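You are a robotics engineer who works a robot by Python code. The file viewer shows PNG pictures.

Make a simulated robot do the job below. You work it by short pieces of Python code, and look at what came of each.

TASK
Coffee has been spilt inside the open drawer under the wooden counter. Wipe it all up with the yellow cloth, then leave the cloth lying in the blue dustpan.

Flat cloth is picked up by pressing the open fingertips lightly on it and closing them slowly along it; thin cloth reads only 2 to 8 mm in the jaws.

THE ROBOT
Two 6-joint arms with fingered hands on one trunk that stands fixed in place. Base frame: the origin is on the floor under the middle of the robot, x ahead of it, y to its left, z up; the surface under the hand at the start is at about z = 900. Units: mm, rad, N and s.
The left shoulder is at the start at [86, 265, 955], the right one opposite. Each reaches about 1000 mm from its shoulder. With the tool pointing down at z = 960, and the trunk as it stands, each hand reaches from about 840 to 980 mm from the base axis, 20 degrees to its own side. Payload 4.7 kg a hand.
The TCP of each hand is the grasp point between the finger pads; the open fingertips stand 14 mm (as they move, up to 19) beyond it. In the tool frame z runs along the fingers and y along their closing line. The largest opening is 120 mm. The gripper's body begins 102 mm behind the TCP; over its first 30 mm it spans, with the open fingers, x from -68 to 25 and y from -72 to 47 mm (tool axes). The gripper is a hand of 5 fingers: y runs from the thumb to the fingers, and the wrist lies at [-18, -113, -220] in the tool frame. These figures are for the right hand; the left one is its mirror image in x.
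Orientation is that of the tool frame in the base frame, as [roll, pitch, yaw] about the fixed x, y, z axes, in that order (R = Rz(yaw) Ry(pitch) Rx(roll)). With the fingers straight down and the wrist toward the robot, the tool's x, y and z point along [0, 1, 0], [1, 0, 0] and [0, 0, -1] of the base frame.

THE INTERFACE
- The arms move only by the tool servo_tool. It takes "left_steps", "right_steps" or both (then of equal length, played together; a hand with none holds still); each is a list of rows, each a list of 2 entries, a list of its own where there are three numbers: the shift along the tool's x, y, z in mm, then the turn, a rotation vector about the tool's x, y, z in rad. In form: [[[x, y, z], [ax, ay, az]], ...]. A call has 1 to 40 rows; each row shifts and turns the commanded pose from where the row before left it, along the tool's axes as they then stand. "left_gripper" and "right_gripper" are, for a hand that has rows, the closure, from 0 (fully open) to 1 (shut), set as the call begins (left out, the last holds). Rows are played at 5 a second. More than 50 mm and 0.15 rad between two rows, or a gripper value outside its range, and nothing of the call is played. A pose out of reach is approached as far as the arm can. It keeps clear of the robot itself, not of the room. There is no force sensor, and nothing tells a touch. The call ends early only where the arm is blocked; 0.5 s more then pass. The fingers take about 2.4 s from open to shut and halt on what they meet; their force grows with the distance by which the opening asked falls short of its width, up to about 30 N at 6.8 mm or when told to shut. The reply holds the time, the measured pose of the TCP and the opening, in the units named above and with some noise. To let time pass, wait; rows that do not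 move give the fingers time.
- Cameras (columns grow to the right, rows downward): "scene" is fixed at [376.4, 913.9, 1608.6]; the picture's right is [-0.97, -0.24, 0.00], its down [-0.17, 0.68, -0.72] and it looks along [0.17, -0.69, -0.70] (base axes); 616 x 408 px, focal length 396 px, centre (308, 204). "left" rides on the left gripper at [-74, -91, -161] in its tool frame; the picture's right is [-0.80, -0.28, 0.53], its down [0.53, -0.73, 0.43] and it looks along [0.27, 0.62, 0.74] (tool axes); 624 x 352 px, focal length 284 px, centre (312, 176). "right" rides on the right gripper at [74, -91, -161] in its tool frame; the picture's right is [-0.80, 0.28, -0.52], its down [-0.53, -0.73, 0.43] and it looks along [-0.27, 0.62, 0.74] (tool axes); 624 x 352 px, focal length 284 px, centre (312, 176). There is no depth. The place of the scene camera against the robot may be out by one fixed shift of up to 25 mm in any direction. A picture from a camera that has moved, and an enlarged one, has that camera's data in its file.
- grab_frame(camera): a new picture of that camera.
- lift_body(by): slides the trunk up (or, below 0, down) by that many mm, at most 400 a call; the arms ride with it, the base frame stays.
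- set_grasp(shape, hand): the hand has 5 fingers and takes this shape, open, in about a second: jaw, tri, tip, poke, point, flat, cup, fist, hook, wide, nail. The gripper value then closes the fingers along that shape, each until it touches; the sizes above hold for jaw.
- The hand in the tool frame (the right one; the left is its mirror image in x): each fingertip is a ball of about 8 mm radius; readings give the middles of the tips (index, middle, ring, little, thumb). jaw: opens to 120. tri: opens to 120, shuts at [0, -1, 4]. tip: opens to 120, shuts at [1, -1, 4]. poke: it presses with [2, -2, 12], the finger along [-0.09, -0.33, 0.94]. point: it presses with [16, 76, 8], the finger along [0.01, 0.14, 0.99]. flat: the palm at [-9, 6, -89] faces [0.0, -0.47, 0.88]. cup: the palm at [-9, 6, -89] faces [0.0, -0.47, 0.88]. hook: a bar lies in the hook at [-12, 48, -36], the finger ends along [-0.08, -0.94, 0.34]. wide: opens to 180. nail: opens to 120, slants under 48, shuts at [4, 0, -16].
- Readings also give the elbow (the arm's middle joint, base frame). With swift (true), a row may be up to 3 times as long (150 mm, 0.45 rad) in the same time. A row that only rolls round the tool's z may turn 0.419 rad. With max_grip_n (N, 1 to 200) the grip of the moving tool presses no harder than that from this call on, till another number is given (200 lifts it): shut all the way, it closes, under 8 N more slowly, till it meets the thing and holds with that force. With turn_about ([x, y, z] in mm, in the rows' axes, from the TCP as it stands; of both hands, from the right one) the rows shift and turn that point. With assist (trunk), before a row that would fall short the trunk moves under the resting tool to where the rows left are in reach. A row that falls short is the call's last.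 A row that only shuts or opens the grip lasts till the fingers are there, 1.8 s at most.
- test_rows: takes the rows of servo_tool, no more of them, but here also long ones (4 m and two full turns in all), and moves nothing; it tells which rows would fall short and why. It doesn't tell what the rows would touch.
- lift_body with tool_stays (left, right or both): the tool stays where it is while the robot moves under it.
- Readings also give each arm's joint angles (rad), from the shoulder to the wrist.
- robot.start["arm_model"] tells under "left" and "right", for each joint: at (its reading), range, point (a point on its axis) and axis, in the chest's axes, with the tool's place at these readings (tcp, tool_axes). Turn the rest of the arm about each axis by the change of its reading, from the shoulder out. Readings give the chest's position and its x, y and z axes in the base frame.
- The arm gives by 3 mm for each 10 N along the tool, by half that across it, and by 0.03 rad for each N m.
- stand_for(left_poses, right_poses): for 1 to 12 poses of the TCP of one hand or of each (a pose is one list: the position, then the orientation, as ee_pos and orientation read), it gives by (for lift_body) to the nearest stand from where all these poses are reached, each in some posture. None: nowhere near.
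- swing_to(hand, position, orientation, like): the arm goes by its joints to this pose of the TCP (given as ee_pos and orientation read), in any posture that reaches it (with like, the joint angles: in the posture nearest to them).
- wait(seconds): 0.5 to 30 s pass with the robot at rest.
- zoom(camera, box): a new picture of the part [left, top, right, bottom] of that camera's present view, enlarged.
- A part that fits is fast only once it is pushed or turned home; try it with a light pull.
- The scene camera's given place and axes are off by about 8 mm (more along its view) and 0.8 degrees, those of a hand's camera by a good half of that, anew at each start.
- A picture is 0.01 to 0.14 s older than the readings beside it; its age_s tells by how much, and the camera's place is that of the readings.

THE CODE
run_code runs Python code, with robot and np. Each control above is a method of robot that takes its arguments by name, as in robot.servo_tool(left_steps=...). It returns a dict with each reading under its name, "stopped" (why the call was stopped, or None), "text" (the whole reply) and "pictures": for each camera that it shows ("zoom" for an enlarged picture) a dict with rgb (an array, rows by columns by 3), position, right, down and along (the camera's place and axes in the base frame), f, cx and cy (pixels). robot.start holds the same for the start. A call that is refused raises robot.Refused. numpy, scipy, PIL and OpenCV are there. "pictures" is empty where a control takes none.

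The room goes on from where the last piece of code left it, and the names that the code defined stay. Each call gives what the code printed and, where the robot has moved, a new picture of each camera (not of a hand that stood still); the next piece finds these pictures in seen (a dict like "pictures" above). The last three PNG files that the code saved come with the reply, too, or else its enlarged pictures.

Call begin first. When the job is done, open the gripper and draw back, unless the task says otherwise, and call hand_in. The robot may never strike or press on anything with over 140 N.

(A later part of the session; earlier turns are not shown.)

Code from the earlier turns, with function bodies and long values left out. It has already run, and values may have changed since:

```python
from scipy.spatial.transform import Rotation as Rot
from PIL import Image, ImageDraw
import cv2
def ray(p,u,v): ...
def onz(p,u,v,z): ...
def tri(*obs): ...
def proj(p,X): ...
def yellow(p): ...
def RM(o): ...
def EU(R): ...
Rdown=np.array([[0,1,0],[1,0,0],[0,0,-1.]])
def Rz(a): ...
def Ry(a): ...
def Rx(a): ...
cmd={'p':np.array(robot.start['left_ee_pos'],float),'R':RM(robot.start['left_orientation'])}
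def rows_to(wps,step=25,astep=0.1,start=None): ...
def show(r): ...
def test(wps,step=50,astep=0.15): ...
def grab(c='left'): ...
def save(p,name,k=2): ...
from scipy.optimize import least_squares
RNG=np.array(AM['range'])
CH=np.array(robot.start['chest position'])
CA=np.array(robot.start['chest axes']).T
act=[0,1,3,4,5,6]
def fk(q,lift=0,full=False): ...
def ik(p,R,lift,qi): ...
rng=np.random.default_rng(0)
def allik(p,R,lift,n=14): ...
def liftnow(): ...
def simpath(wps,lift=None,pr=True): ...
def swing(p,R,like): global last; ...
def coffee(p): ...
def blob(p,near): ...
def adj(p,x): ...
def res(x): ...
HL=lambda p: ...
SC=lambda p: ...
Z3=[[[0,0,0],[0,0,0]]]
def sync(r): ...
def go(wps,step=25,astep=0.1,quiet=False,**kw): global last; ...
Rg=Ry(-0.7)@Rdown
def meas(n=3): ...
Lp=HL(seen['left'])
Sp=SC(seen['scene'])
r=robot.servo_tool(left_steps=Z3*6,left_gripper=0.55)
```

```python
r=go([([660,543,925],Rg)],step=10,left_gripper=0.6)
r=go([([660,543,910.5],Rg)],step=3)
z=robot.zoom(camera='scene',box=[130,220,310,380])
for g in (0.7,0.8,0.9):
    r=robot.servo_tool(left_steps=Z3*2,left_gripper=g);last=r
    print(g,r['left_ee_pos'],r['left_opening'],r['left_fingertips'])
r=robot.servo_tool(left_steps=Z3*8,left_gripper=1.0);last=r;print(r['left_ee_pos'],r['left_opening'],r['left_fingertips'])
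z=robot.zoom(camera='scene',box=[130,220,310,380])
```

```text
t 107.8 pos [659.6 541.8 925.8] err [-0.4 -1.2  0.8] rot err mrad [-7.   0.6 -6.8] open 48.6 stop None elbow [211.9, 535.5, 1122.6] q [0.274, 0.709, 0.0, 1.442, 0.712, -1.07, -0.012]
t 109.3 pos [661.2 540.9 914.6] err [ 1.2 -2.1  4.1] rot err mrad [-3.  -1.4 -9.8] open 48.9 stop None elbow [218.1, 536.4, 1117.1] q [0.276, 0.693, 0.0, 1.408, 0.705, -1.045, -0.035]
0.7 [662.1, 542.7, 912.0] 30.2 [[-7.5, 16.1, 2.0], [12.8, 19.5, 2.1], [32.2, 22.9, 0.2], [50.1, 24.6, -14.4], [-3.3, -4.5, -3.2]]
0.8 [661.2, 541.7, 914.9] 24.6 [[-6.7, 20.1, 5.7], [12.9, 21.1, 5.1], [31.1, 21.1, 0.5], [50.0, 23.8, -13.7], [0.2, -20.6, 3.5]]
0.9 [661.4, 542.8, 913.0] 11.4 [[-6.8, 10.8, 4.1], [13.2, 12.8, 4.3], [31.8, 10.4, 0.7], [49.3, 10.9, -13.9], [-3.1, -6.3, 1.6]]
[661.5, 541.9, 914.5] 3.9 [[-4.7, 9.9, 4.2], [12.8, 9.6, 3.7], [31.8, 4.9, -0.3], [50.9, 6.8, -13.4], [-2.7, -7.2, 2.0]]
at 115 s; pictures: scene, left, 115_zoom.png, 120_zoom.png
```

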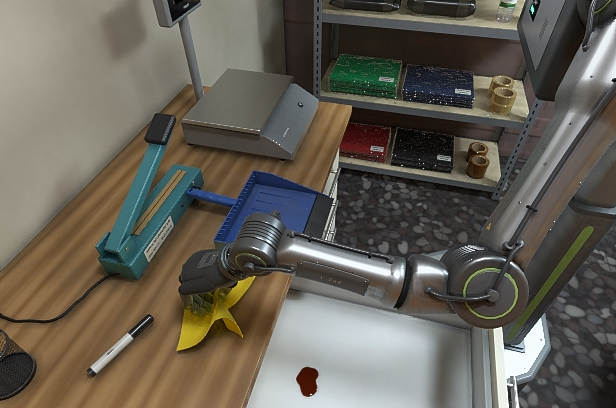

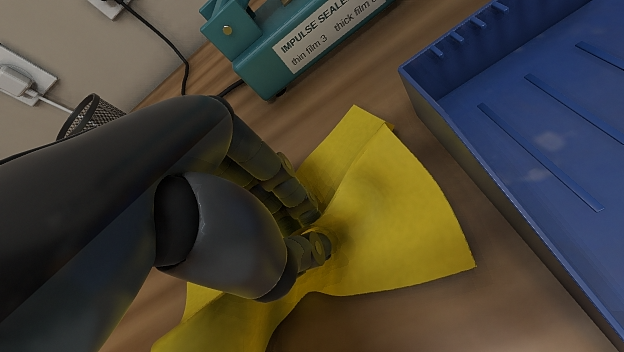

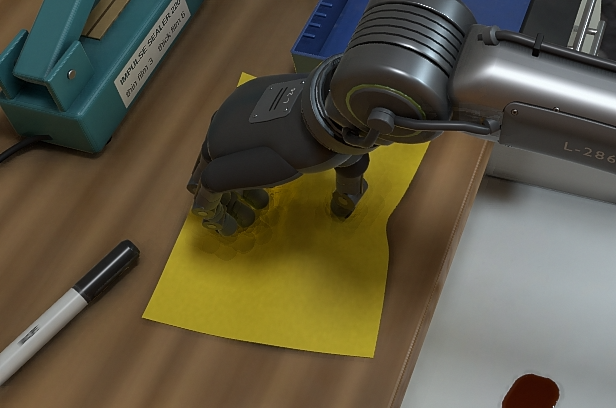

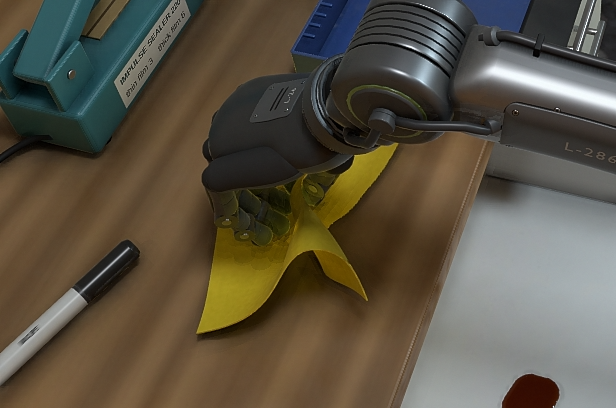

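```python
r=go([([660,543,930],Rg)],step=4);print(r['left_fingertips'])
r=go([([655,550,1030],Rg)],step=10);print(r['left_fingertips'])
robot.wait(seconds=1)
z=robot.zoom(camera='scene',box=[130,190,310,370])
Rw=Ry(-5)@Rdown
wps=[([560,600,1030],Rg),([440,610,1010],Rw),([440,600,860],Rw),([440,600,770],Rw),([480,560,770],Rw),([420,650,770],Rw)]
simpath(wps);test(wps)
```

```text
t 116.7 pos [661.9 541.5 931.2] err [ 1.9 -1.5  1.2] rot err mrad [-4.  -3.4 -5.8] open 3.8 stop None elbow [212.9, 537.6, 1121.3] q [0.278, 0.712, 0.0, 1.449, 0.712, -1.079, -0.005]
[[-4.2, 9.7, 4.2], [12.8, 9.6, 3.7], [31.8, 4.9, -0.3], [50.9, 6.8, -13.4], [-2.7, -7.2, 2.0]]
t 119.3 pos [ 656.4  548.9 1032.2] err [ 1.4 -1.1  2.2] rot err mrad [-4.  -3.4 -5.8] open 3.8 stop None elbow [214.8, 580.9, 1168.7] q [0.311, 0.86, 0.0, 1.614, 0.808, -1.236, 0.124]
[[-4.2, 9.7, 4.2], [12.8, 9.6, 3.7], [31.8, 4.9, -0.3], [50.9, 6.8, -13.4], [-2.7, -7.2, 2.0]]
[ 631.  562. 1030.] e 0.0 q [0.26, 0.9, 0.0, 1.64, 0.84, -1.2, 0.13] elbow [ 196.  596. 1177.] wrist [ 515.  580. 1249.]
[ 608.  575. 1030.] e 0.0 q [0.19, 0.96, 0.0, 1.68, 0.88, -1.16, 0.15] elbow [ 170.  613. 1189.] wrist [ 491.  593. 1249.]
[ 584.  588. 1030.] e 0.0 q [0.12, 1.02, 0.0, 1.71, 0.93, -1.11, 0.17] elbow [ 144.  628. 1204.] wrist [ 468.  605. 1249.]
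[ 560.  600. 1030.] e 0.0 q [0.05, 1.08, 0.0, 1.74, 0.98, -1.05, 0.19] elbow [ 118.  643. 1223.] wrist [ 444.  618. 1249.]
[ 530.  602. 1025.] e 0.0 q [-0.06, 1.14, 0.0, 1.81, 0.99, -0.95, 0.24] elbow [  84.  655. 1241.] wrist [ 410.  620. 1242.]
[ 500.  605. 1020.] e 0.0 q [-0.17, 1.2, 0.0, 1.86, 0.98, -0.84, 0.3] elbow [  52.  665. 1265.] wrist [ 376.  623. 1234.]
[ 470.  608. 1015.] e 0.0 q [-0.29, 1.25, 0.0, 1.91, 0.96, -0.72, 0.36] elbow [  24.  672. 1291.] wrist [ 342.  625. 1227.]
[ 440.  610. 1010.] e 0.0 q [-0.41, 1.31, 0.0, 1.95, 0.9, -0.6, 0.45] elbow [   0.  677. 1320.] wrist [ 308.  628. 1220.]
[440. 608. 972.] e 0.0 q [-0.37, 1.18, 0.0, 1.9, 0.89, -0.64, 0.33] elbow [  -7.  659. 1267.] wrist [ 308.  625. 1182.]
[440. 605. 935.] e 0.0 q [-0.34, 1.06, 0.0, 1.84, 0.87, -0.66, 0.22] elbow [ -10.  638. 1223.] wrist [ 308.  623. 1145.]
[440. 602. 898.] e 0.0 q [-0.31, 0.97, 0.0, 1.77, 0.86, -0.65, 0.11] elbow [ -10.  616. 1187.] wrist [ 308.  620. 1107.]
[440. 600. 860.] e 0.0 q [-0.29, 0.88, 0.0, 1.68, 0.87, -0.63, 0.0] elbow [  -7.  594. 1156.] wrist [ 308.  618. 1070.]
[440. 600. 838.] e 0.0 q [-0.27, 0.83, 0.0, 1.63, 0.88, -0.62, -0.07] elbow [  -4.  581. 1141.] wrist [ 308.  618. 1047.]
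[440. 600. 815.] e 0.0 q [-0.26, 0.79, 0.0, 1.56, 0.9, -0.59, -0.14] elbow [   0.  569. 1127.] wrist [ 308.  618. 1025.]
[440. 600. 792.] e 0.0 q [-0.24, 0.75, 0.0, 1.5, 0.93, -0.57, -0.22] elbow [   6.  558. 1114.] wrist [ 308.  618. 1002.]
[440. 600. 770.] e 0.0 q [-0.22, 0.72, 0.0, 1.43, 0.96, -0.54, -0.31] elbow [  13.  546. 1103.] wrist [308. 618. 980.]
[450. 590. 770.] e 0.0 q [-0.2, 0.7, 0.0, 1.44, 0.92, -0.56, -0.28] elbow [  19.  541. 1097.] wrist [318. 608. 980.]
[460. 580. 770.] e 0.0 q [-0.18, 0.68, 0.0, 1.44, 0.87, -0.58, -0.25] elbow [  26.  535. 1091.] wrist [328. 598. 980.]
[470. 570. 770.] e 0.0 q [-0.16, 0.66, 0.0, 1.45, 0.83, -0.6, -0.22] elbow [  34.  529. 1085.] wrist [338. 588. 980.]
[480. 560. 770.] e 0.0 q [-0.14, 0.64, 0.0, 1.45, 0.79, -0.61, -0.2] elbow [  41.  522. 1080.] wrist [348. 578. 980.]
[465. 582. 770.] e 0.0 q [-0.17, 0.68, 0.0, 1.43, 0.88, -0.58, -0.26] elbow [  32.  535. 1091.] wrist [333. 600. 980.]
[450. 605. 770.] e 0.0 q [-0.19, 0.72, 0.0, 1.4, 0.98, -0.55, -0.33] elbow [  24.  547. 1102.] wrist [318. 623. 980.]
[435. 628. 770.] e 0.0 q [-0.21, 0.75, 0.0, 1.36, 1.1, -0.52, -0.42] elbow [  17.  558. 1113.] wrist [303. 645. 980.]
[420. 650. 770.] e 0.0 q [-0.23, 0.79, 0.0, 1.32, 1.23, -0.49, -0.53] elbow [  11.  568. 1124.] wrist [288. 668. 980.]
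every row is in reach
left fingertips at the last pose, as now bent (base frame): [[432.0, 646.0, 768.0], [432.0, 663.0, 768.0], [426.0, 682.0, 772.0], [427.0, 701.0, 786.0], [415.0, 648.0, 769.0]]
at 120 s; pictures: scene, left, 125_zoom.png
```

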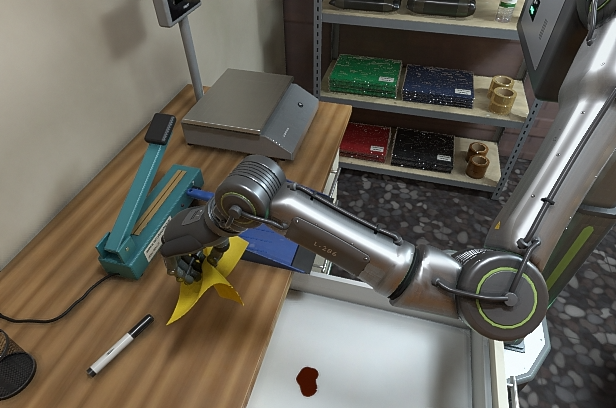

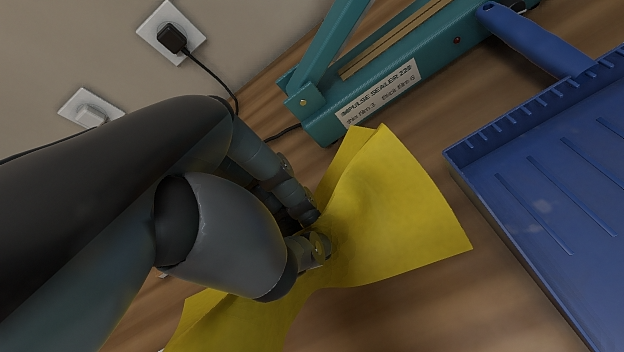

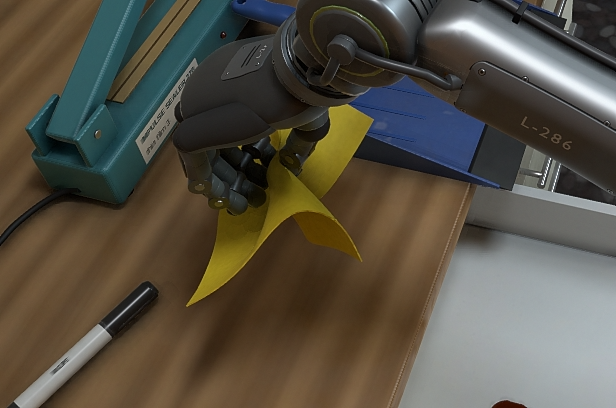

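```python
go([([560,600,1030],Rg),([440,610,1010],Rw)],step=18)
go([([440,600,835],Rw)],step=15)
z=robot.zoom(camera='scene',box=[230,280,430,408])
```

```text
t 123.8 pos [ 442.3  610.6 1010.5] err [2.3 0.6 0.5] rot err mrad [-5.   1.7 -8.8] open 3.8 stop None elbow [-1.3, 680.3, 1329.0] q [-0.424, 1.332, 0.0, 1.963, 0.904, -0.583, 0.463]
t 126.7 pos [440.9 600.5 836.3] err [0.9 0.5 1.3] rot err mrad [-7.  -1.3 -8.8] open 3.8 stop None elbow [-7.0, 584.8, 1142.4] q [-0.281, 0.84, 0.0, 1.635, 0.894, -0.611, -0.075]
at 127 s; pictures: scene, left, 130_zoom.png
```

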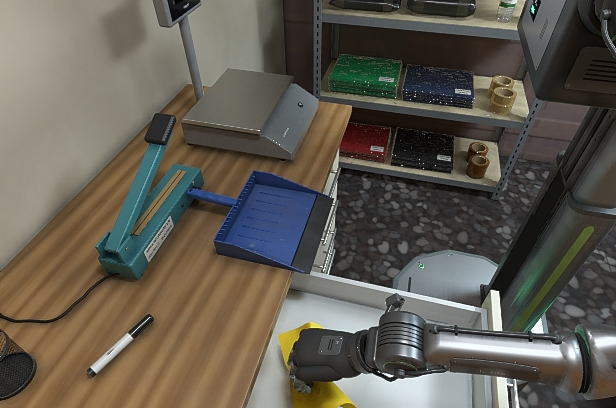

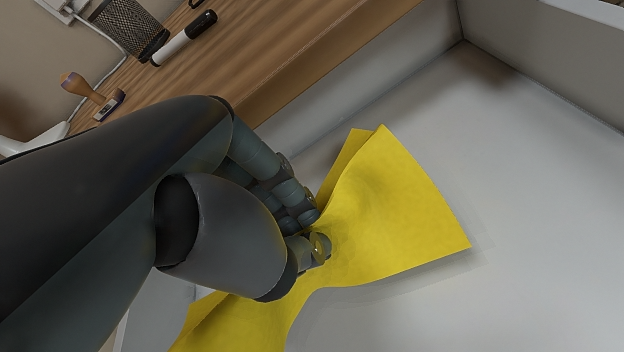

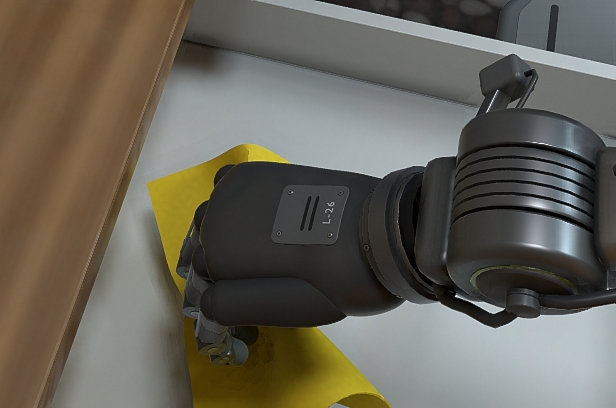

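```python
r=go([([450,598,790],Rw)],step=6)
for z in np.arange(784,757,-2):
    r=go([([450,598,z],Rw)],quiet=True)
    p,F,r=meas(1);e=p-cmd['p']
    print(z,p,'lag',e,r['left_opening'],F[[0,1,4]].tolist(),np.round(r['left_orientation'],3).tolist())
    if e[2]>4.4: break
z=robot.zoom(camera='scene',box=[230,280,430,408])
```

```text
t 128.8 pos [451.  597.1 791.7] err [ 1.  -0.9  1.7] rot err mrad [ -5.   -1.3 -10.8] open 3.8 stop None elbow [10.5, 558.1, 1111.9] q [-0.223, 0.749, 0.0, 1.499, 0.927, -0.579, -0.225]
784 [450.7 598.6 785.7] lag [0.7 0.6 1.7] 3.8 [[-4.2, 9.7, 4.2], [12.8, 9.6, 3.7], [-2.7, -7.2, 2.0]] [3.053, 0.005, 1.561]
782 [450.8 597.8 783.6] lag [ 0.8 -0.2  1.6] 3.8 [[-4.2, 9.7, 4.2], [12.8, 9.6, 3.7], [-2.7, -7.2, 2.0]] [3.053, 0.005, 1.56]
780 [451.2 598.1 782.2] lag [1.2 0.1 2.2] 3.8 [[-4.2, 9.7, 4.2], [12.8, 9.6, 3.7], [-2.7, -7.2, 2.0]] [3.053, 0.005, 1.56]
778 [450.5 598.3 779.7] lag [0.5 0.3 1.7] 3.8 [[-4.2, 9.7, 4.2], [12.8, 9.6, 3.7], [-2.7, -7.2, 2.0]] [3.053, 0.005, 1.561]
776 [451.4 598.1 777.4] lag [1.4 0.1 1.4] 3.8 [[-4.2, 9.7, 4.2], [12.8, 9.6, 3.7], [-2.7, -7.2, 2.0]] [3.053, 0.005, 1.56]
774 [450.2 597.8 776.9] lag [ 0.2 -0.2  2.9] 3.8 [[-4.2, 9.7, 4.2], [12.8, 9.6, 3.7], [-2.7, -7.2, 2.0]] [3.053, 0.005, 1.56]
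772 [451.  597.6 775.6] lag [ 1.  -0.4  3.6] 3.8 [[-4.2, 9.7, 4.2], [12.8, 9.6, 3.7], [-2.7, -7.2, 2.0]] [3.051, 0.005, 1.56]
770 [451.5 597.6 775.6] lag [ 1.5 -0.4  5.6] 3.8 [[-4.2, 9.7, 4.2], [12.8, 9.6, 3.7], [-2.7, -7.2, 2.0]] [3.048, 0.006, 1.562]
at 140 s; pictures: scene, left, 149_zoom.png
```

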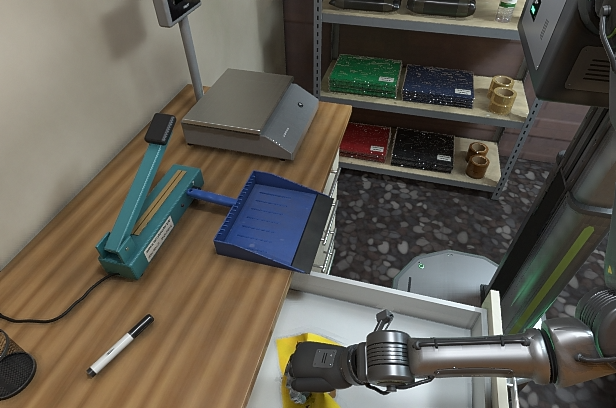

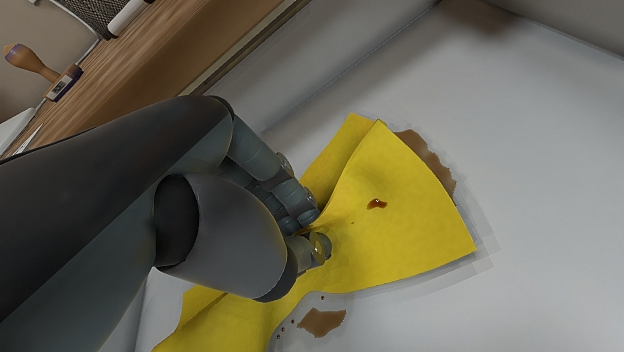

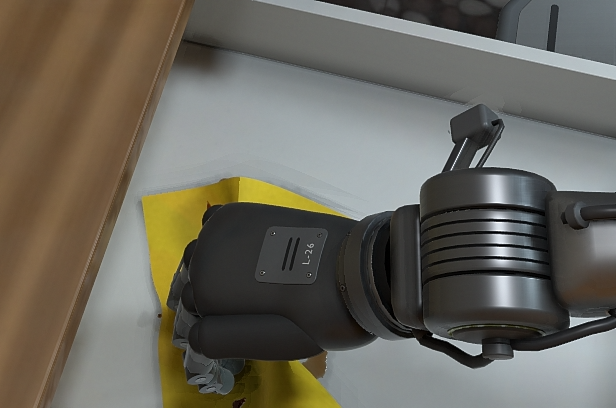

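```python
Lp=HL(seen['left']);Lprev=seen['left']
for uv in ((410,132),(435,160),(455,190),(322,322),(345,312),(300,325),(281,333),(322,298),(376,204)):
    print(uv,onz(Lp,*uv,760))
z=robot.zoom(camera='left',box=[250,100,510,352])
robot.wait(seconds=3)
z=robot.zoom(camera='left',box=[250,100,510,352])
```

```text
(410, 132) [499.4 501.6 760. ]
(435, 160) [465.7 500.5 760. ]
(455, 190) [439.1 502.6 760. ]
(322, 322) [404.2 613.3 760. ]
(345, 312) [403.5 596.3 760. ]
(300, 325) [408.5 629.6 760. ]
(281, 333) [409.4 645.4 760. ]
(322, 298) [417.7 609.1 760. ]
(376, 204) [459.3 549.4 760. ]
at 143 s; pictures: scene, 151_zoom.png, 153_zoom.png
```

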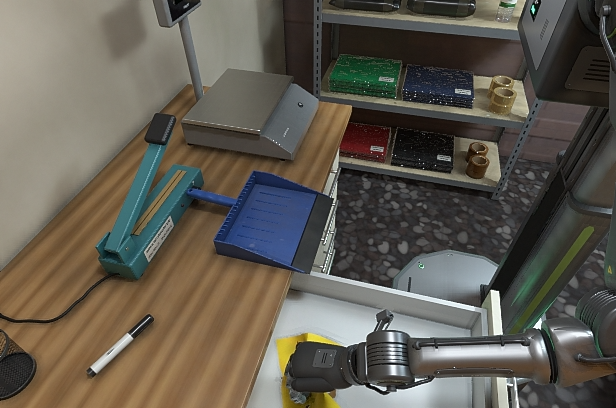

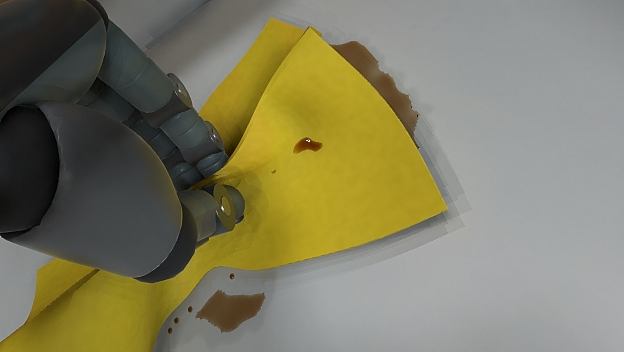

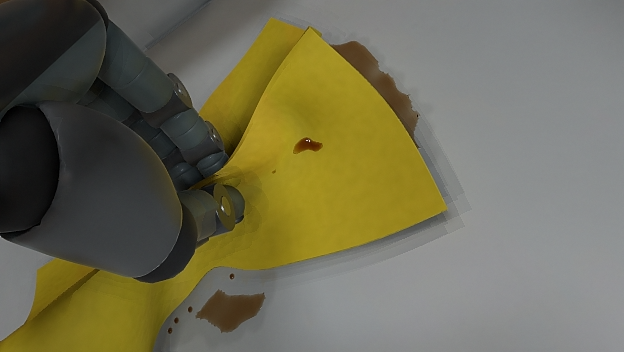

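```python
go([([450,598,800],Rw)],step=5)
go([([450,598,860],Rw)],step=10)
go([([400,690,880],Rw)],step=15)
z=robot.zoom(camera='scene',box=[230,280,430,408])
save(grab(),'l.png')
```

```text
t 144.8 pos [450.7 596.9 802.2] err [ 0.7 -1.1  2.2] rot err mrad [-4.  -0.3 -8.8] open 3.8 stop None elbow [8.7, 561.7, 1118.1] q [-0.23, 0.764, 0.0, 1.531, 0.909, -0.593, -0.187]
t 146.9 pos [451.1 596.7 862.1] err [ 1.1 -1.3  2.1] rot err mrad [-4.  -0.3 -6.8] open 3.8 stop None elbow [-1.4, 592.3, 1151.1] q [-0.274, 0.878, 0.0, 1.693, 0.862, -0.651, 0.009]
t 149.1 pos [401.  690.6 881.7] err [1.  0.6 1.7] rot err mrad [ 0.   1.7 -0.8] open 3.8 stop None elbow [-24.1, 637.4, 1230.4] q [-0.387, 1.07, 0.0, 1.559, 1.285, -0.473, -0.269]
at 149 s; pictures: scene, left, l.png
```

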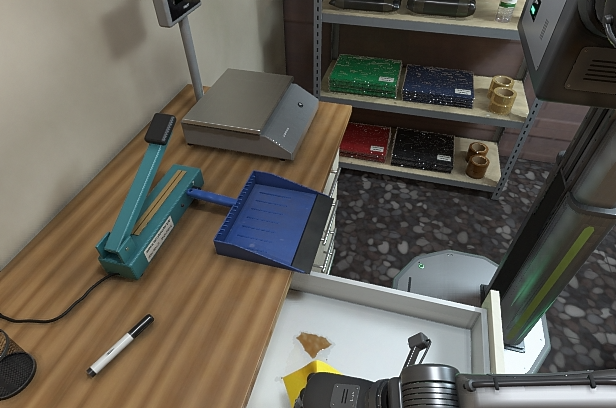

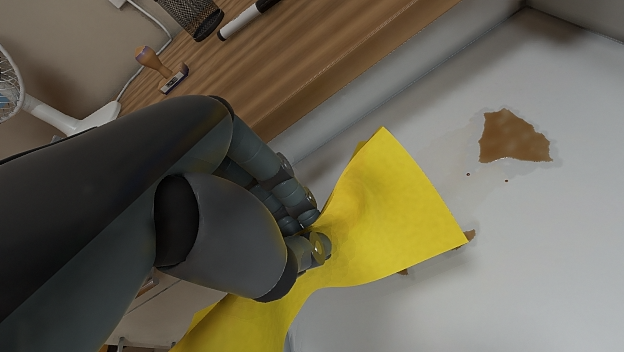

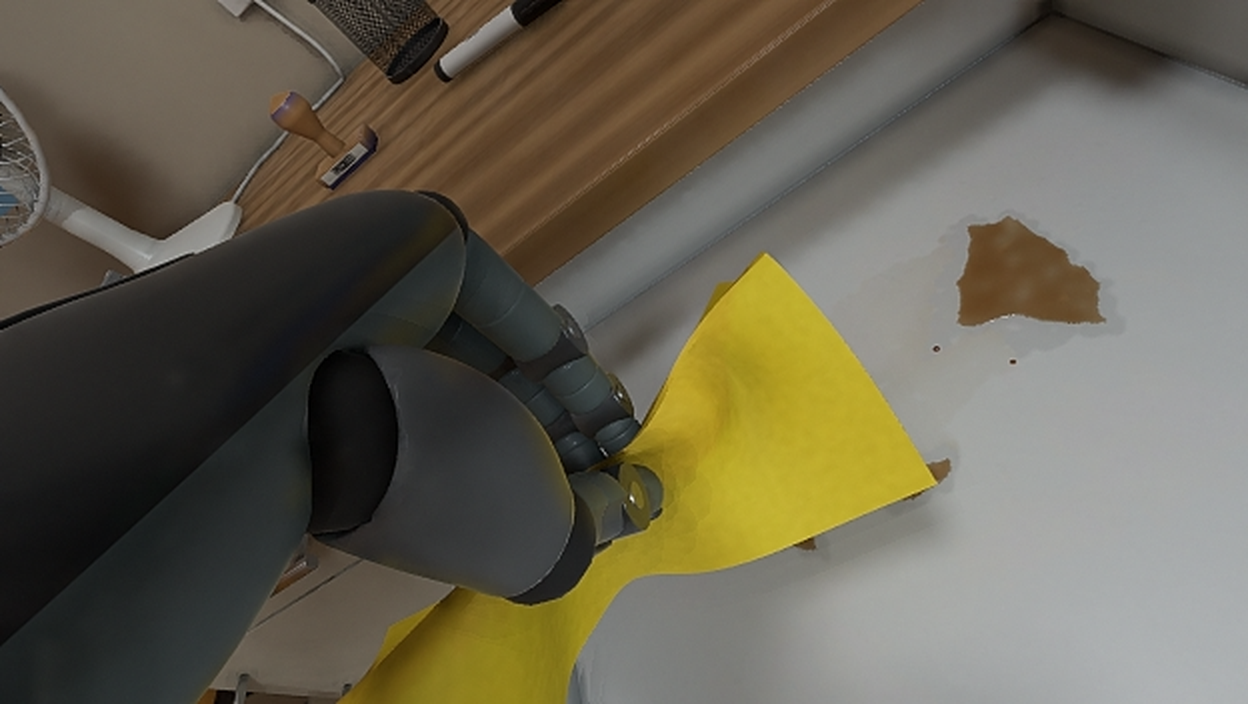

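```python
AR=robot.start['arm_model']['right']
def fkr(q,lift):
    R=np.eye(3);t=np.zeros(3);P=[];pt=np.array(AR['point']);ax=np.array(AR['axis'])
    for i in range(7):
        P.append(R@pt[i]+t)
        if i==2: continue
        Ri=Rot.from_rotvec(ax[i]/np.linalg.norm(ax[i])*(q[i]-AR['at'][i])).as_matrix()
        t=t+R@(pt[i]-Ri@pt[i]);R=R@Ri
    c=CH+[0,0,lift]
    return c+CA@(R@np.array(AR['tcp'])+t),CA@R@np.array(AR['tool_axes']).T,np.array([c+CA@x for x in P])
camr=np.array([74,-91,-161.]);al=np.array([-0.27,0.62,0.74]);rt=np.array([-0.80,0.28,-0.52]);dn=np.array([-0.53,-0.73,0.43])
dview=al+rt*(170-312)/284+dn*(190-176)/284;dview/=np.linalg.norm(dview)
tgt=np.array([440,600,760.]);lift=liftnow()
def fr(x,cam):
    q=np.zeros(7);q[act]=x;p,R,P=fkr(q,lift);c=p+R@camr;d=(tgt-c)/np.linalg.norm(tgt-c)
    return np.r_[(c-cam)/30,(R@dview-d)*20,0.3*(x-np.array([0.8,0.1,1.4,0,-0.8,0]))]
for cam in ([380,180,1150],[400,120,1150],[350,200,1100]):
  for k in range(3):
    x0=np.array([0.8,0.1,1.4,0,-0.8,0]) if k==0 else rng.uniform(RNG[act,0]+.2,RNG[act,1]-.2)
    s=least_squares(fr,x0,args=(np.array(cam),),bounds=(RNG[act,0]+0.12,RNG[act,1]-0.12))
    q=np.zeros(7);q[act]=s.x;p,R,P=fkr(q,lift)
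    print(cam,round(s.cost,2),np.round(q,2).tolist(),'tcp',p,'cam',p+R@camr,'elbow',P[3],'wrist',P[5],'eu',np.round(EU(R),2).tolist())
```

```text
[380, 180, 1150] 23.78 [0.51, -0.28, 0.0, 1.29, 0.83, -1.37, -0.57] tcp [582.6 166.2 986.2] cam [ 523.8   34.1 1123.2] elbow [ 284.4 -128.8 1072.5] wrist [ 599.4  -47.3 1112.1] eu [2.76, -0.58, 2.72]
[380, 180, 1150] 230.79 [0.62, -0.28, 0.0, 1.93, 2.74, 1.89, 2.88] tcp [ 640.   -98.9 1117.3] cam [ 535.8  -13.9 1264.2] elbow [ 317.7 -121.2 1096.8] wrist [ 533.7  -94.  1341.8] eu [-3.09, 0.2, 1.79]
[380, 180, 1150] 23.78 [0.51, -0.28, 0.0, 1.29, 0.83, -1.37, -0.57] tcp [582.6 166.2 986.2] cam [ 523.8   34.1 1123.2] elbow [ 284.4 -128.8 1072.5] wrist [ 599.4  -47.3 1112.1] eu [2.76, -0.58, 2.72]
[400, 120, 1150] 12.45 [0.41, -0.28, 0.0, 1.48, 0.8, -1.43, -0.51] tcp [562.6 136.9 997.5] cam [ 496.7    7.5 1133.8] elbow [ 252.7 -134.5 1054. ] wrist [ 568.   -77.7 1122.6] eu [2.75, -0.58, 2.67]
[400, 120, 1150] 13.19 [0.42, -0.28, 0.0, 1.47, -2.33, 1.43, 2.6] tcp [564.5 139.3 998.7] cam [ 497.1    7.8 1132.4] elbow [ 254.9 -134.1 1055.2] wrist [ 570.2  -75.9 1122.8] eu [2.73, -0.55, 2.7]
[400, 120, 1150] 13.19 [0.42, -0.28, 0.0, 1.47, -2.33, 1.43, 2.6] tcp [564.5 139.3 998.8] cam [ 497.1    7.8 1132.4] elbow [ 254.9 -134.1 1055.2] wrist [ 570.2  -75.9 1122.8] eu [2.73, -0.55, 2.7]
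[350, 200, 1100] 29.79 [0.46, -0.28, 0.0, 1.07, 0.99, -1.19, -0.77] tcp [565.9 185.6 912.7] cam [ 507.    42.2 1037.7] elbow [ 267.6 -132.  1062.2] wrist [ 578.7  -40.4 1015. ] eu [2.66, -0.66, 2.73]
[350, 200, 1100] 30.4 [0.47, -0.28, 0.0, 1.05, -2.14, 1.18, 2.33] tcp [567.5 189.  912. ] cam [ 507.9   43.9 1034.9] elbow [ 271.  -131.3 1064.2] wrist [ 580.8  -37.6 1013.1] eu [2.64, -0.64, 2.76]
[350, 200, 1100] 220.04 [-0.97, 2.45, 0.0, 2.39, -1.69, -0.6, -2.29] tcp [ 358.4 -288.2 1177.9] cam [ 295.6 -371.1 1347.8] elbow [ 261.6 -574.7 1636.8] wrist [ 304.2 -480.2 1325.9] eu [-3.08, -0.78, 1.83]
at 149 s; pictures: none, as the robot has not moved
```

```python
ZF=760.5
def ortho(p,x0=300,x1=640,y0=380,y1=820,k=2.0,z=None,grid=True):
    z=ZF if z is None else z
    ys=np.arange(y1,y0,-1/k);xs=np.arange(x1,x0,-1/k)
    Y,X=np.meshgrid(ys,xs);D=np.stack([X,Y,np.full_like(X,z)],-1)-p['position']
    dz=D@p['along'];u=p['cx']+p['f']*(D@p['right'])/dz-.5;v=p['cy']+p['f']*(D@p['down'])/dz-.5
    im=cv2.remap(p['rgb'].astype(np.uint8),u.astype(np.float32),v.astype(np.float32),cv2.INTER_CUBIC)
    im=Image.fromarray(im)
    if grid:
        d=ImageDraw.Draw(im)
        for x in range(int(np.ceil(x0/50)*50),x1,50):
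            d.text((2,(x1-x)*k-5),str(x),fill=(255,0,0))
            for y in range(int(np.ceil(y0/50)*50),y1,50):
                a,b=(y1-y)*k,(x1-x)*k;d.line([a-3,b,a+3,b],fill=(0,120,255));d.line([a,b-3,a,b+3],fill=(0,120,255))
        for y in range(int(np.ceil(y0/50)*50),y1,50): d.text(((y1-y)*k-8,2),str(y),fill=(255,0,0))
    return im
wps=[([400,700,990],Rw),([390,830,1000],Rw)]
simpath(wps);test(wps)
```

```text
[400. 692. 908.] e 0.0 q [-0.41, 1.13, 0.0, 1.59, 1.31, -0.46, -0.22] elbow [ -25.  649. 1251.] wrist [ 268.  710. 1117.]
[400. 695. 935.] e 0.0 q [-0.45, 1.21, 0.0, 1.64, 1.32, -0.44, -0.15] elbow [ -25.  662. 1283.] wrist [ 268.  713. 1145.]
[400. 698. 962.] e 0.0 q [-0.49, 1.3, 0.0, 1.68, 1.34, -0.4, -0.09] elbow [ -22.  674. 1319.] wrist [ 268.  715. 1172.]
[400. 700. 990.] e 0.0 q [-0.55, 1.39, 0.0, 1.72, 1.38, -0.34, -0.03] elbow [ -16.  683. 1360.] wrist [ 268.  718. 1200.]
[398. 732. 992.] e 0.0 q [-0.54, 1.41, 0.0, 1.62, 1.67, -0.35, -0.32] elbow [ -12.  684. 1364.] wrist [ 265.  750. 1202.]
[395. 765. 995.] e 0.0 q [-0.52, 1.41, 0.0, 1.51, 1.91, -0.39, -0.58] elbow [  -7.  685. 1362.] wrist [ 263.  783. 1205.]
[392. 798. 998.] e 0.0 q [-0.48, 1.4, 0.0, 1.39, 2.07, -0.46, -0.77] elbow [  -1.  685. 1356.] wrist [ 260.  815. 1207.]
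[ 390.  830. 1000.] e 0.0 q [-0.42, 1.38, 0.0, 1.26, 2.16, -0.55, -0.91] elbow [   9.  685. 1346.] wrist [ 258.  848. 1210.]
every row is in reach
left fingertips at the last pose, as now bent (base frame): [[402.0, 826.0, 999.0], [403.0, 843.0, 999.0], [397.0, 862.0, 1002.0], [398.0, 881.0, 1016.0], [385.0, 828.0, 999.0]]
at 149 s; pictures: scene
```

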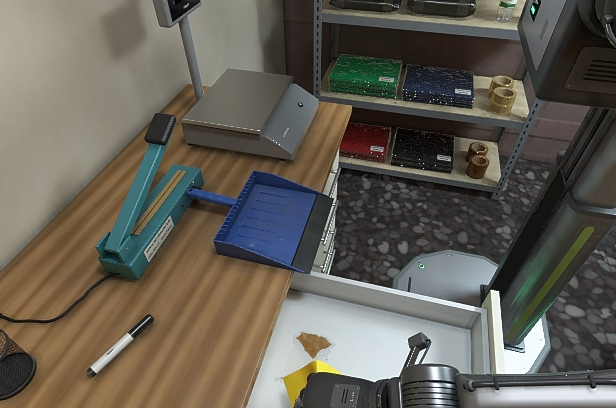

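```python
go([([400,700,960],Rw)],step=15)
A1=HL(grab());A1s=SC(grab('scene'))
wps=[([380,720,960],Rz(40)@Rw)]
simpath(wps);test(wps)
ortho(A1).save('o1.png');ortho(A1s).save('o2.png')
```

```text
t 150.8 pos [402.5 701.3 959.4] err [ 2.5  1.3 -0.6] rot err mrad [ 0.   1.7 -0.8] open 3.8 stop None elbow [-24.3, 674.1, 1320.5] q [-0.499, 1.3, 0.0, 1.686, 1.34, -0.391, -0.08]
[395. 705. 960.] e 0.0 q [-0.52, 1.29, 0.0, 1.74, 0.94, -0.42, 0.42] elbow [ -28.  672. 1319.] wrist [ 262.  700. 1170.]
[390. 710. 960.] e 0.0 q [-0.53, 1.28, 0.0, 1.79, 0.64, -0.52, 0.83] elbow [ -33.  671. 1317.] wrist [ 260.  682. 1170.]
[385. 715. 960.] e 0.0 q [-0.52, 1.26, 0.0, 1.84, 0.48, -0.66, 1.09] elbow [ -34.  668. 1310.] wrist [ 262.  664. 1170.]
[380. 720. 960.] e 0.0 q [-0.5, 1.24, 0.0, 1.88, 0.39, -0.83, 1.27] elbow [ -33.  665. 1299.] wrist [ 267.  649. 1170.]
every row is in reach
left fingertips at the last pose, as now bent (base frame): [[392.0, 724.0, 959.0], [381.0, 737.0, 959.0], [365.0, 748.0, 962.0], [354.0, 763.0, 976.0], [378.0, 714.0, 959.0]]
at 151 s; pictures: scene, left, o1.png, o2.png
```

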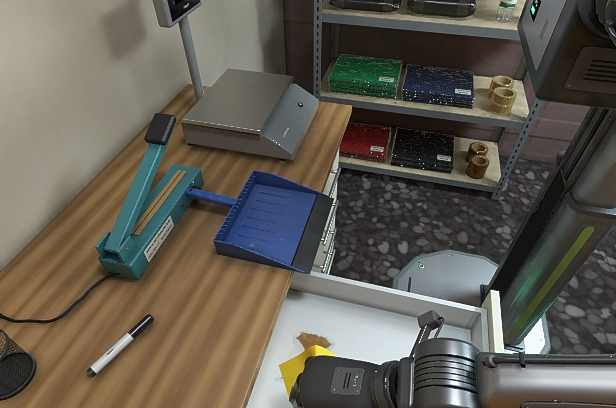

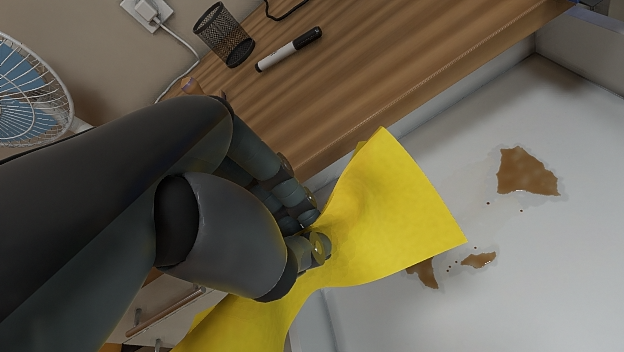

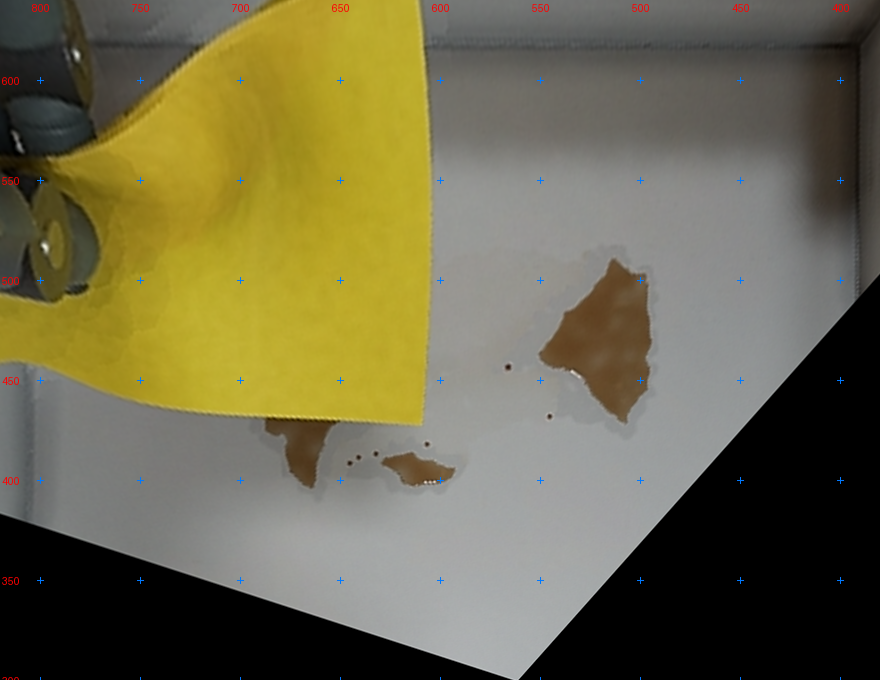

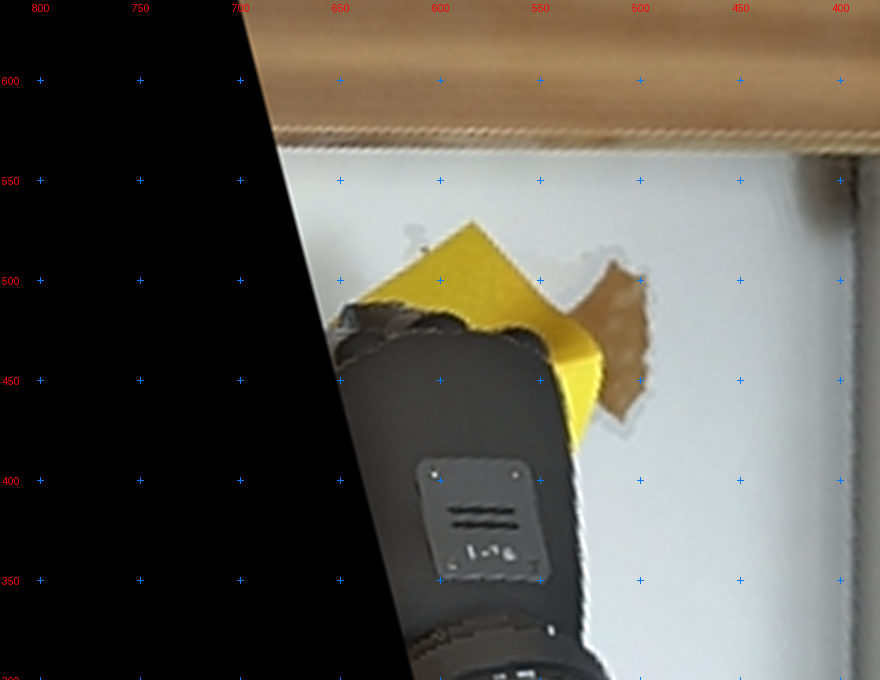

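```python
go([([380,720,960],Rz(45)@Rw)],step=15,astep=0.07)
A2=HL(grab());ortho(A2).save('o1.png')
go([([430,700,960],Rz(45)@Rw)],step=15,astep=0.07) if False else None
ortho(SC(grab('scene'))).save('o2.png')
```

```text
t 153.5 pos [381.9 720.3 962.2] err [1.9 0.3 2.2] rot err mrad [-1.2 -3.1 -9.2] open 3.8 stop None elbow [-31.7, 661.6, 1296.9] q [-0.489, 1.23, 0.0, 1.908, 0.361, -0.909, 1.353]
at 154 s; pictures: scene, left, o1.png, o2.png
```

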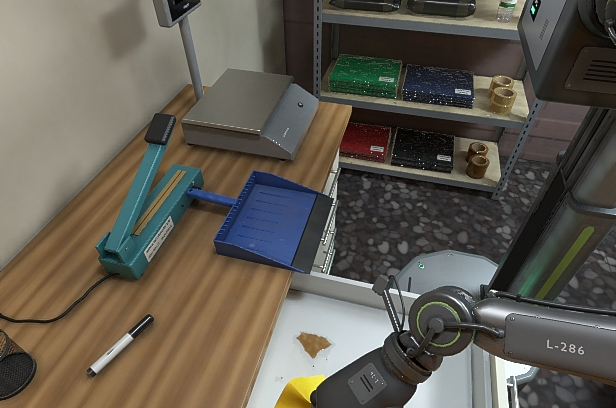

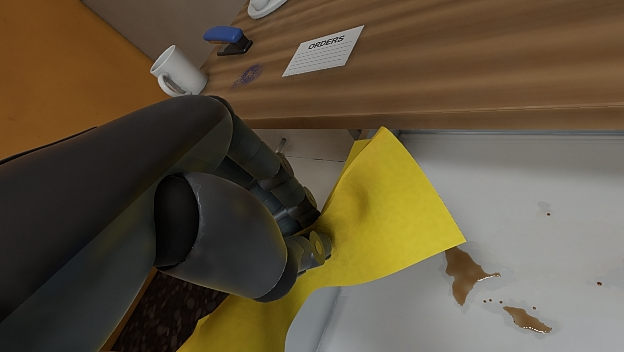

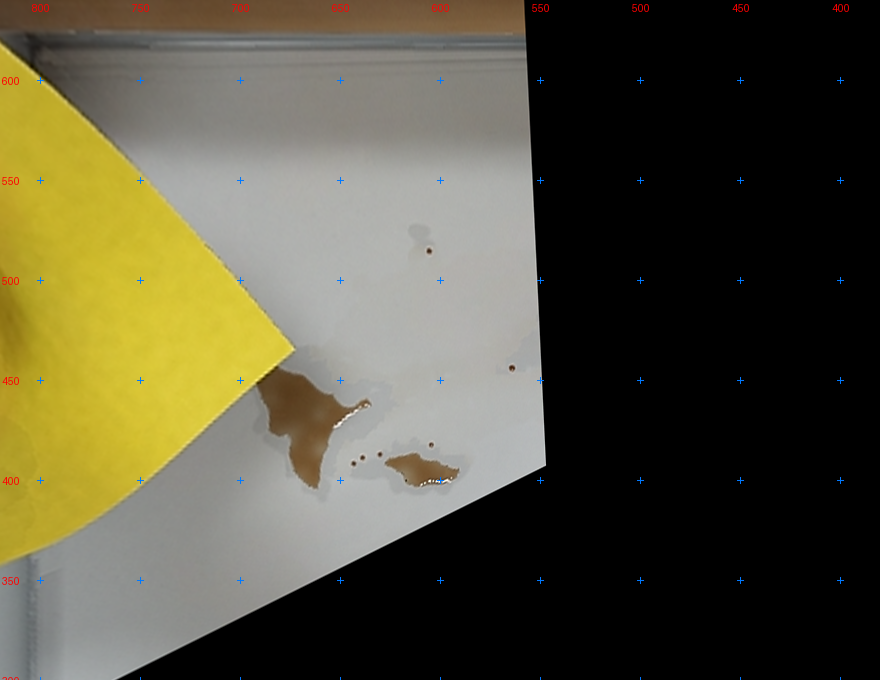

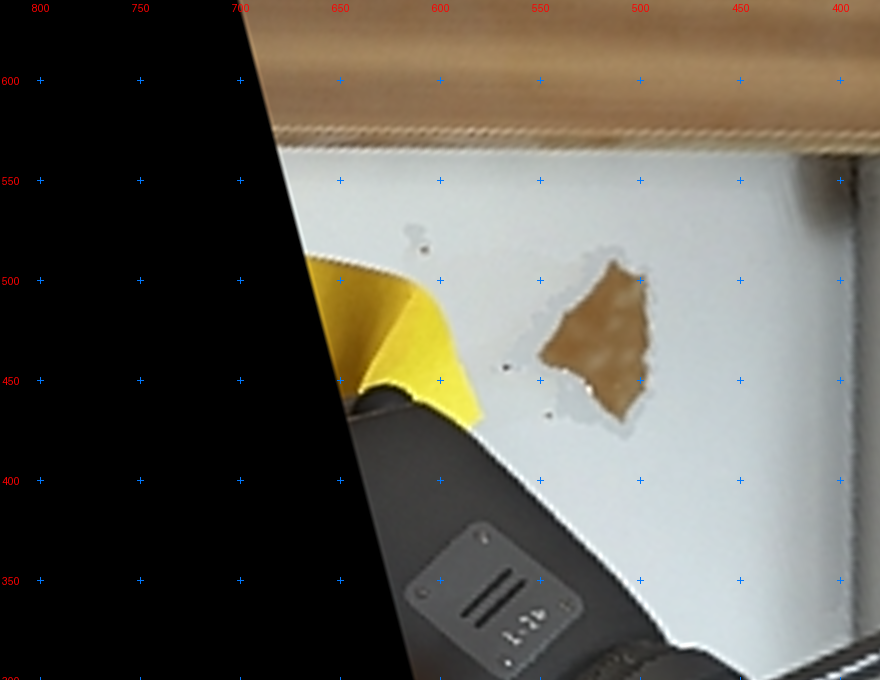

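```python
go([([425,670,900],Rw)],step=15,astep=0.07)
go([([425,670,800],Rw)],step=12)
go([([425,670,771.5],Rw)],step=3)
save(grab(),'w0.png')
go([([412,635,771.5],Rw),([405,595,771.5],Rw)],step=4)
save(grab(),'w1.png')
go([([440,540,771.5],Rw),([465,515,771.5],Rw)],step=4)
print(last['left_fingertips'])
```

```text
t 156.5 pos [427.6 669.4 902.1] err [ 2.6 -0.6  2.1] rot err mrad [-3.   2.7 -4.8] open 3.4 stop None elbow [-12.0, 641.6, 1232.0] q [-0.353, 1.079, 0.0, 1.628, 1.159, -0.531, -0.112]
t 158.7 pos [426.8 668.7 802.3] err [ 1.8 -1.3  2.3] rot err mrad [-5.   2.7 -4.8] open 3.4 stop None elbow [6.7, 592.1, 1150.6] q [-0.248, 0.866, 0.0, 1.374, 1.253, -0.517, -0.469]
t 161.3 pos [426.7 670.5 776. ] err [1.7 0.5 4.5] rot err mrad [-3.   2.7 -4.8] open 3.4 stop None elbow [18.2, 579.3, 1129.3] q [-0.213, 0.819, 0.0, 1.279, 1.316, -0.504, -0.6]
t 166.6 pos [406.9 595.9 774.5] err [1.9 0.9 3. ] rot err mrad [-0.  -2.3 -4.8] open 3.4 stop None elbow [-24.6, 550.9, 1116.5] q [-0.309, 0.737, 0.0, 1.522, 0.942, -0.513, -0.258]
t 172.8 pos [467.3 514.7 774.9] err [ 2.3 -0.3  3.4] rot err mrad [-1.  -0.3 -4.8] open 3.4 stop None elbow [16.6, 500.0, 1065.2] q [-0.199, 0.581, 0.0, 1.602, 0.632, -0.67, -0.073]
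[[-4.2, 9.7, 4.2], [12.8, 9.6, 3.4], [31.8, 4.9, -0.3], [50.9, 6.8, -13.4], [-2.7, -7.2, 2.0]]
at 173 s; pictures: scene, left, w0.png, w1.png
```

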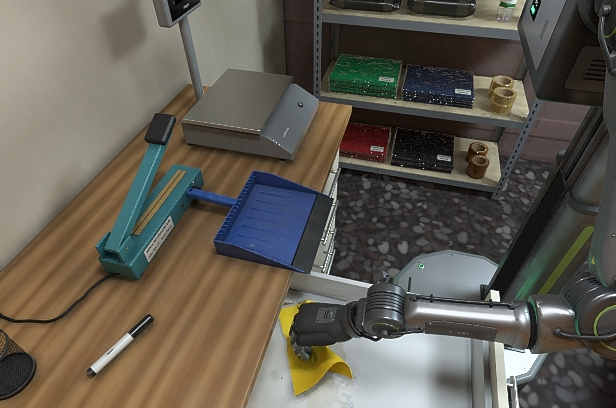

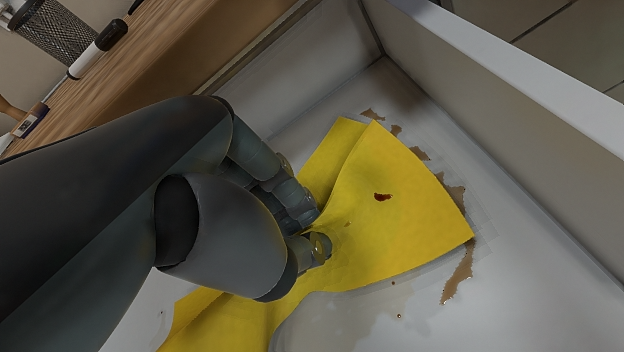

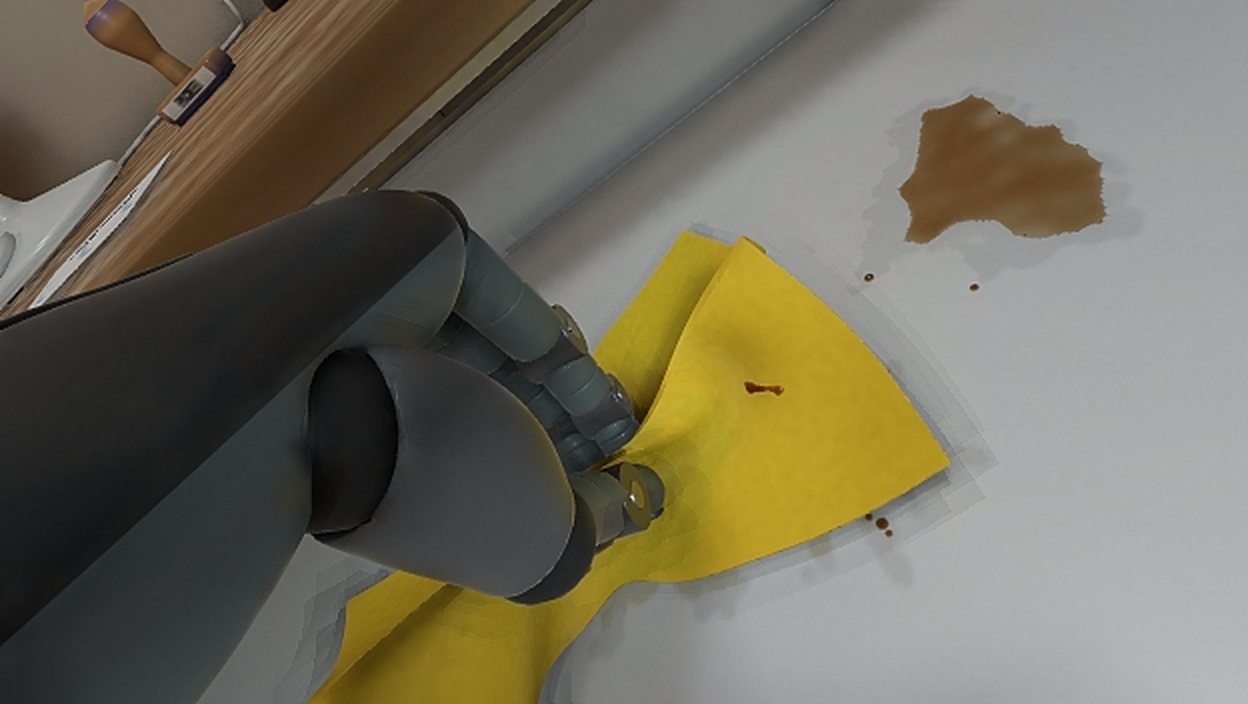

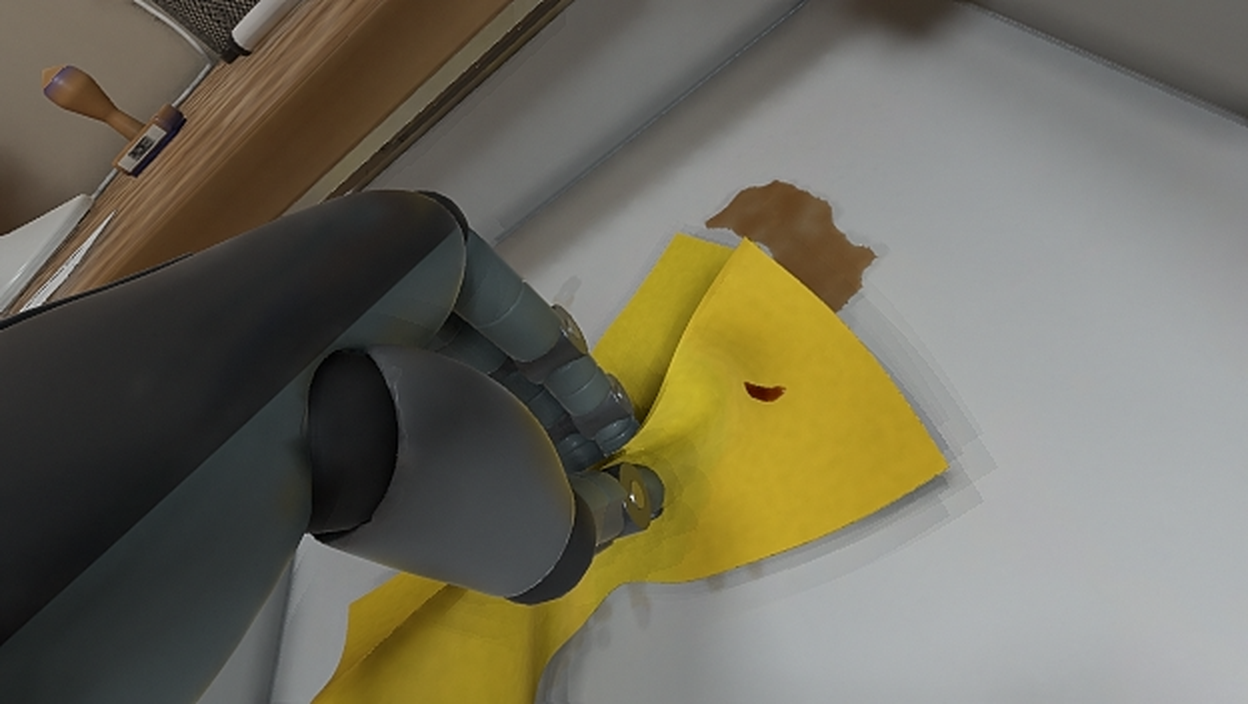

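```python
z=robot.zoom(camera='left',box=[270,80,530,330]);
robot.wait(seconds=10)
z2=robot.zoom(camera='left',box=[270,80,530,330])
save(np.vstack([z['pictures']['zoom']['rgb'],z2['pictures']['zoom']['rgb']]),'w.png',1)
go([([465,515,800],Rw)],step=4)
go([([430,600,900],Rw),([400,700,960],Rw)],step=15)
A1=HL(grab());ortho(A1).save('o1.png')
go([([380,720,960],Rz(45)@Rw)],step=15,astep=0.07)
A2=HL(grab());ortho(A2).save('o2.png')
```

```text
t 185.1 pos [466.6 515.7 802.1] err [1.6 0.7 2.1] rot err mrad [-2.   1.7 -1.8] open 3.4 stop None elbow [10.5, 514.5, 1079.9] q [-0.215, 0.62, 0.0, 1.688, 0.616, -0.726, 0.002]
t 189.7 pos [403.6 700.9 963.1] err [3.6 0.9 3.1] rot err mrad [-3.  -0.3 -1.8] open 3.4 stop None elbow [-23.7, 674.8, 1323.4] q [-0.494, 1.304, 0.0, 1.682, 1.363, -0.394, -0.101]
t 192.6 pos [384.4 721.7 962.1] err [4.4 1.7 2.1] rot err mrad [-3.3  1.9  1.8] open 3.4 stop None elbow [-31.2, 664.1, 1297.5] q [-0.478, 1.229, 0.0, 1.904, 0.372, -0.923, 1.346]
at 193 s; pictures: scene, left, w.png, o1.png, o2.png
```

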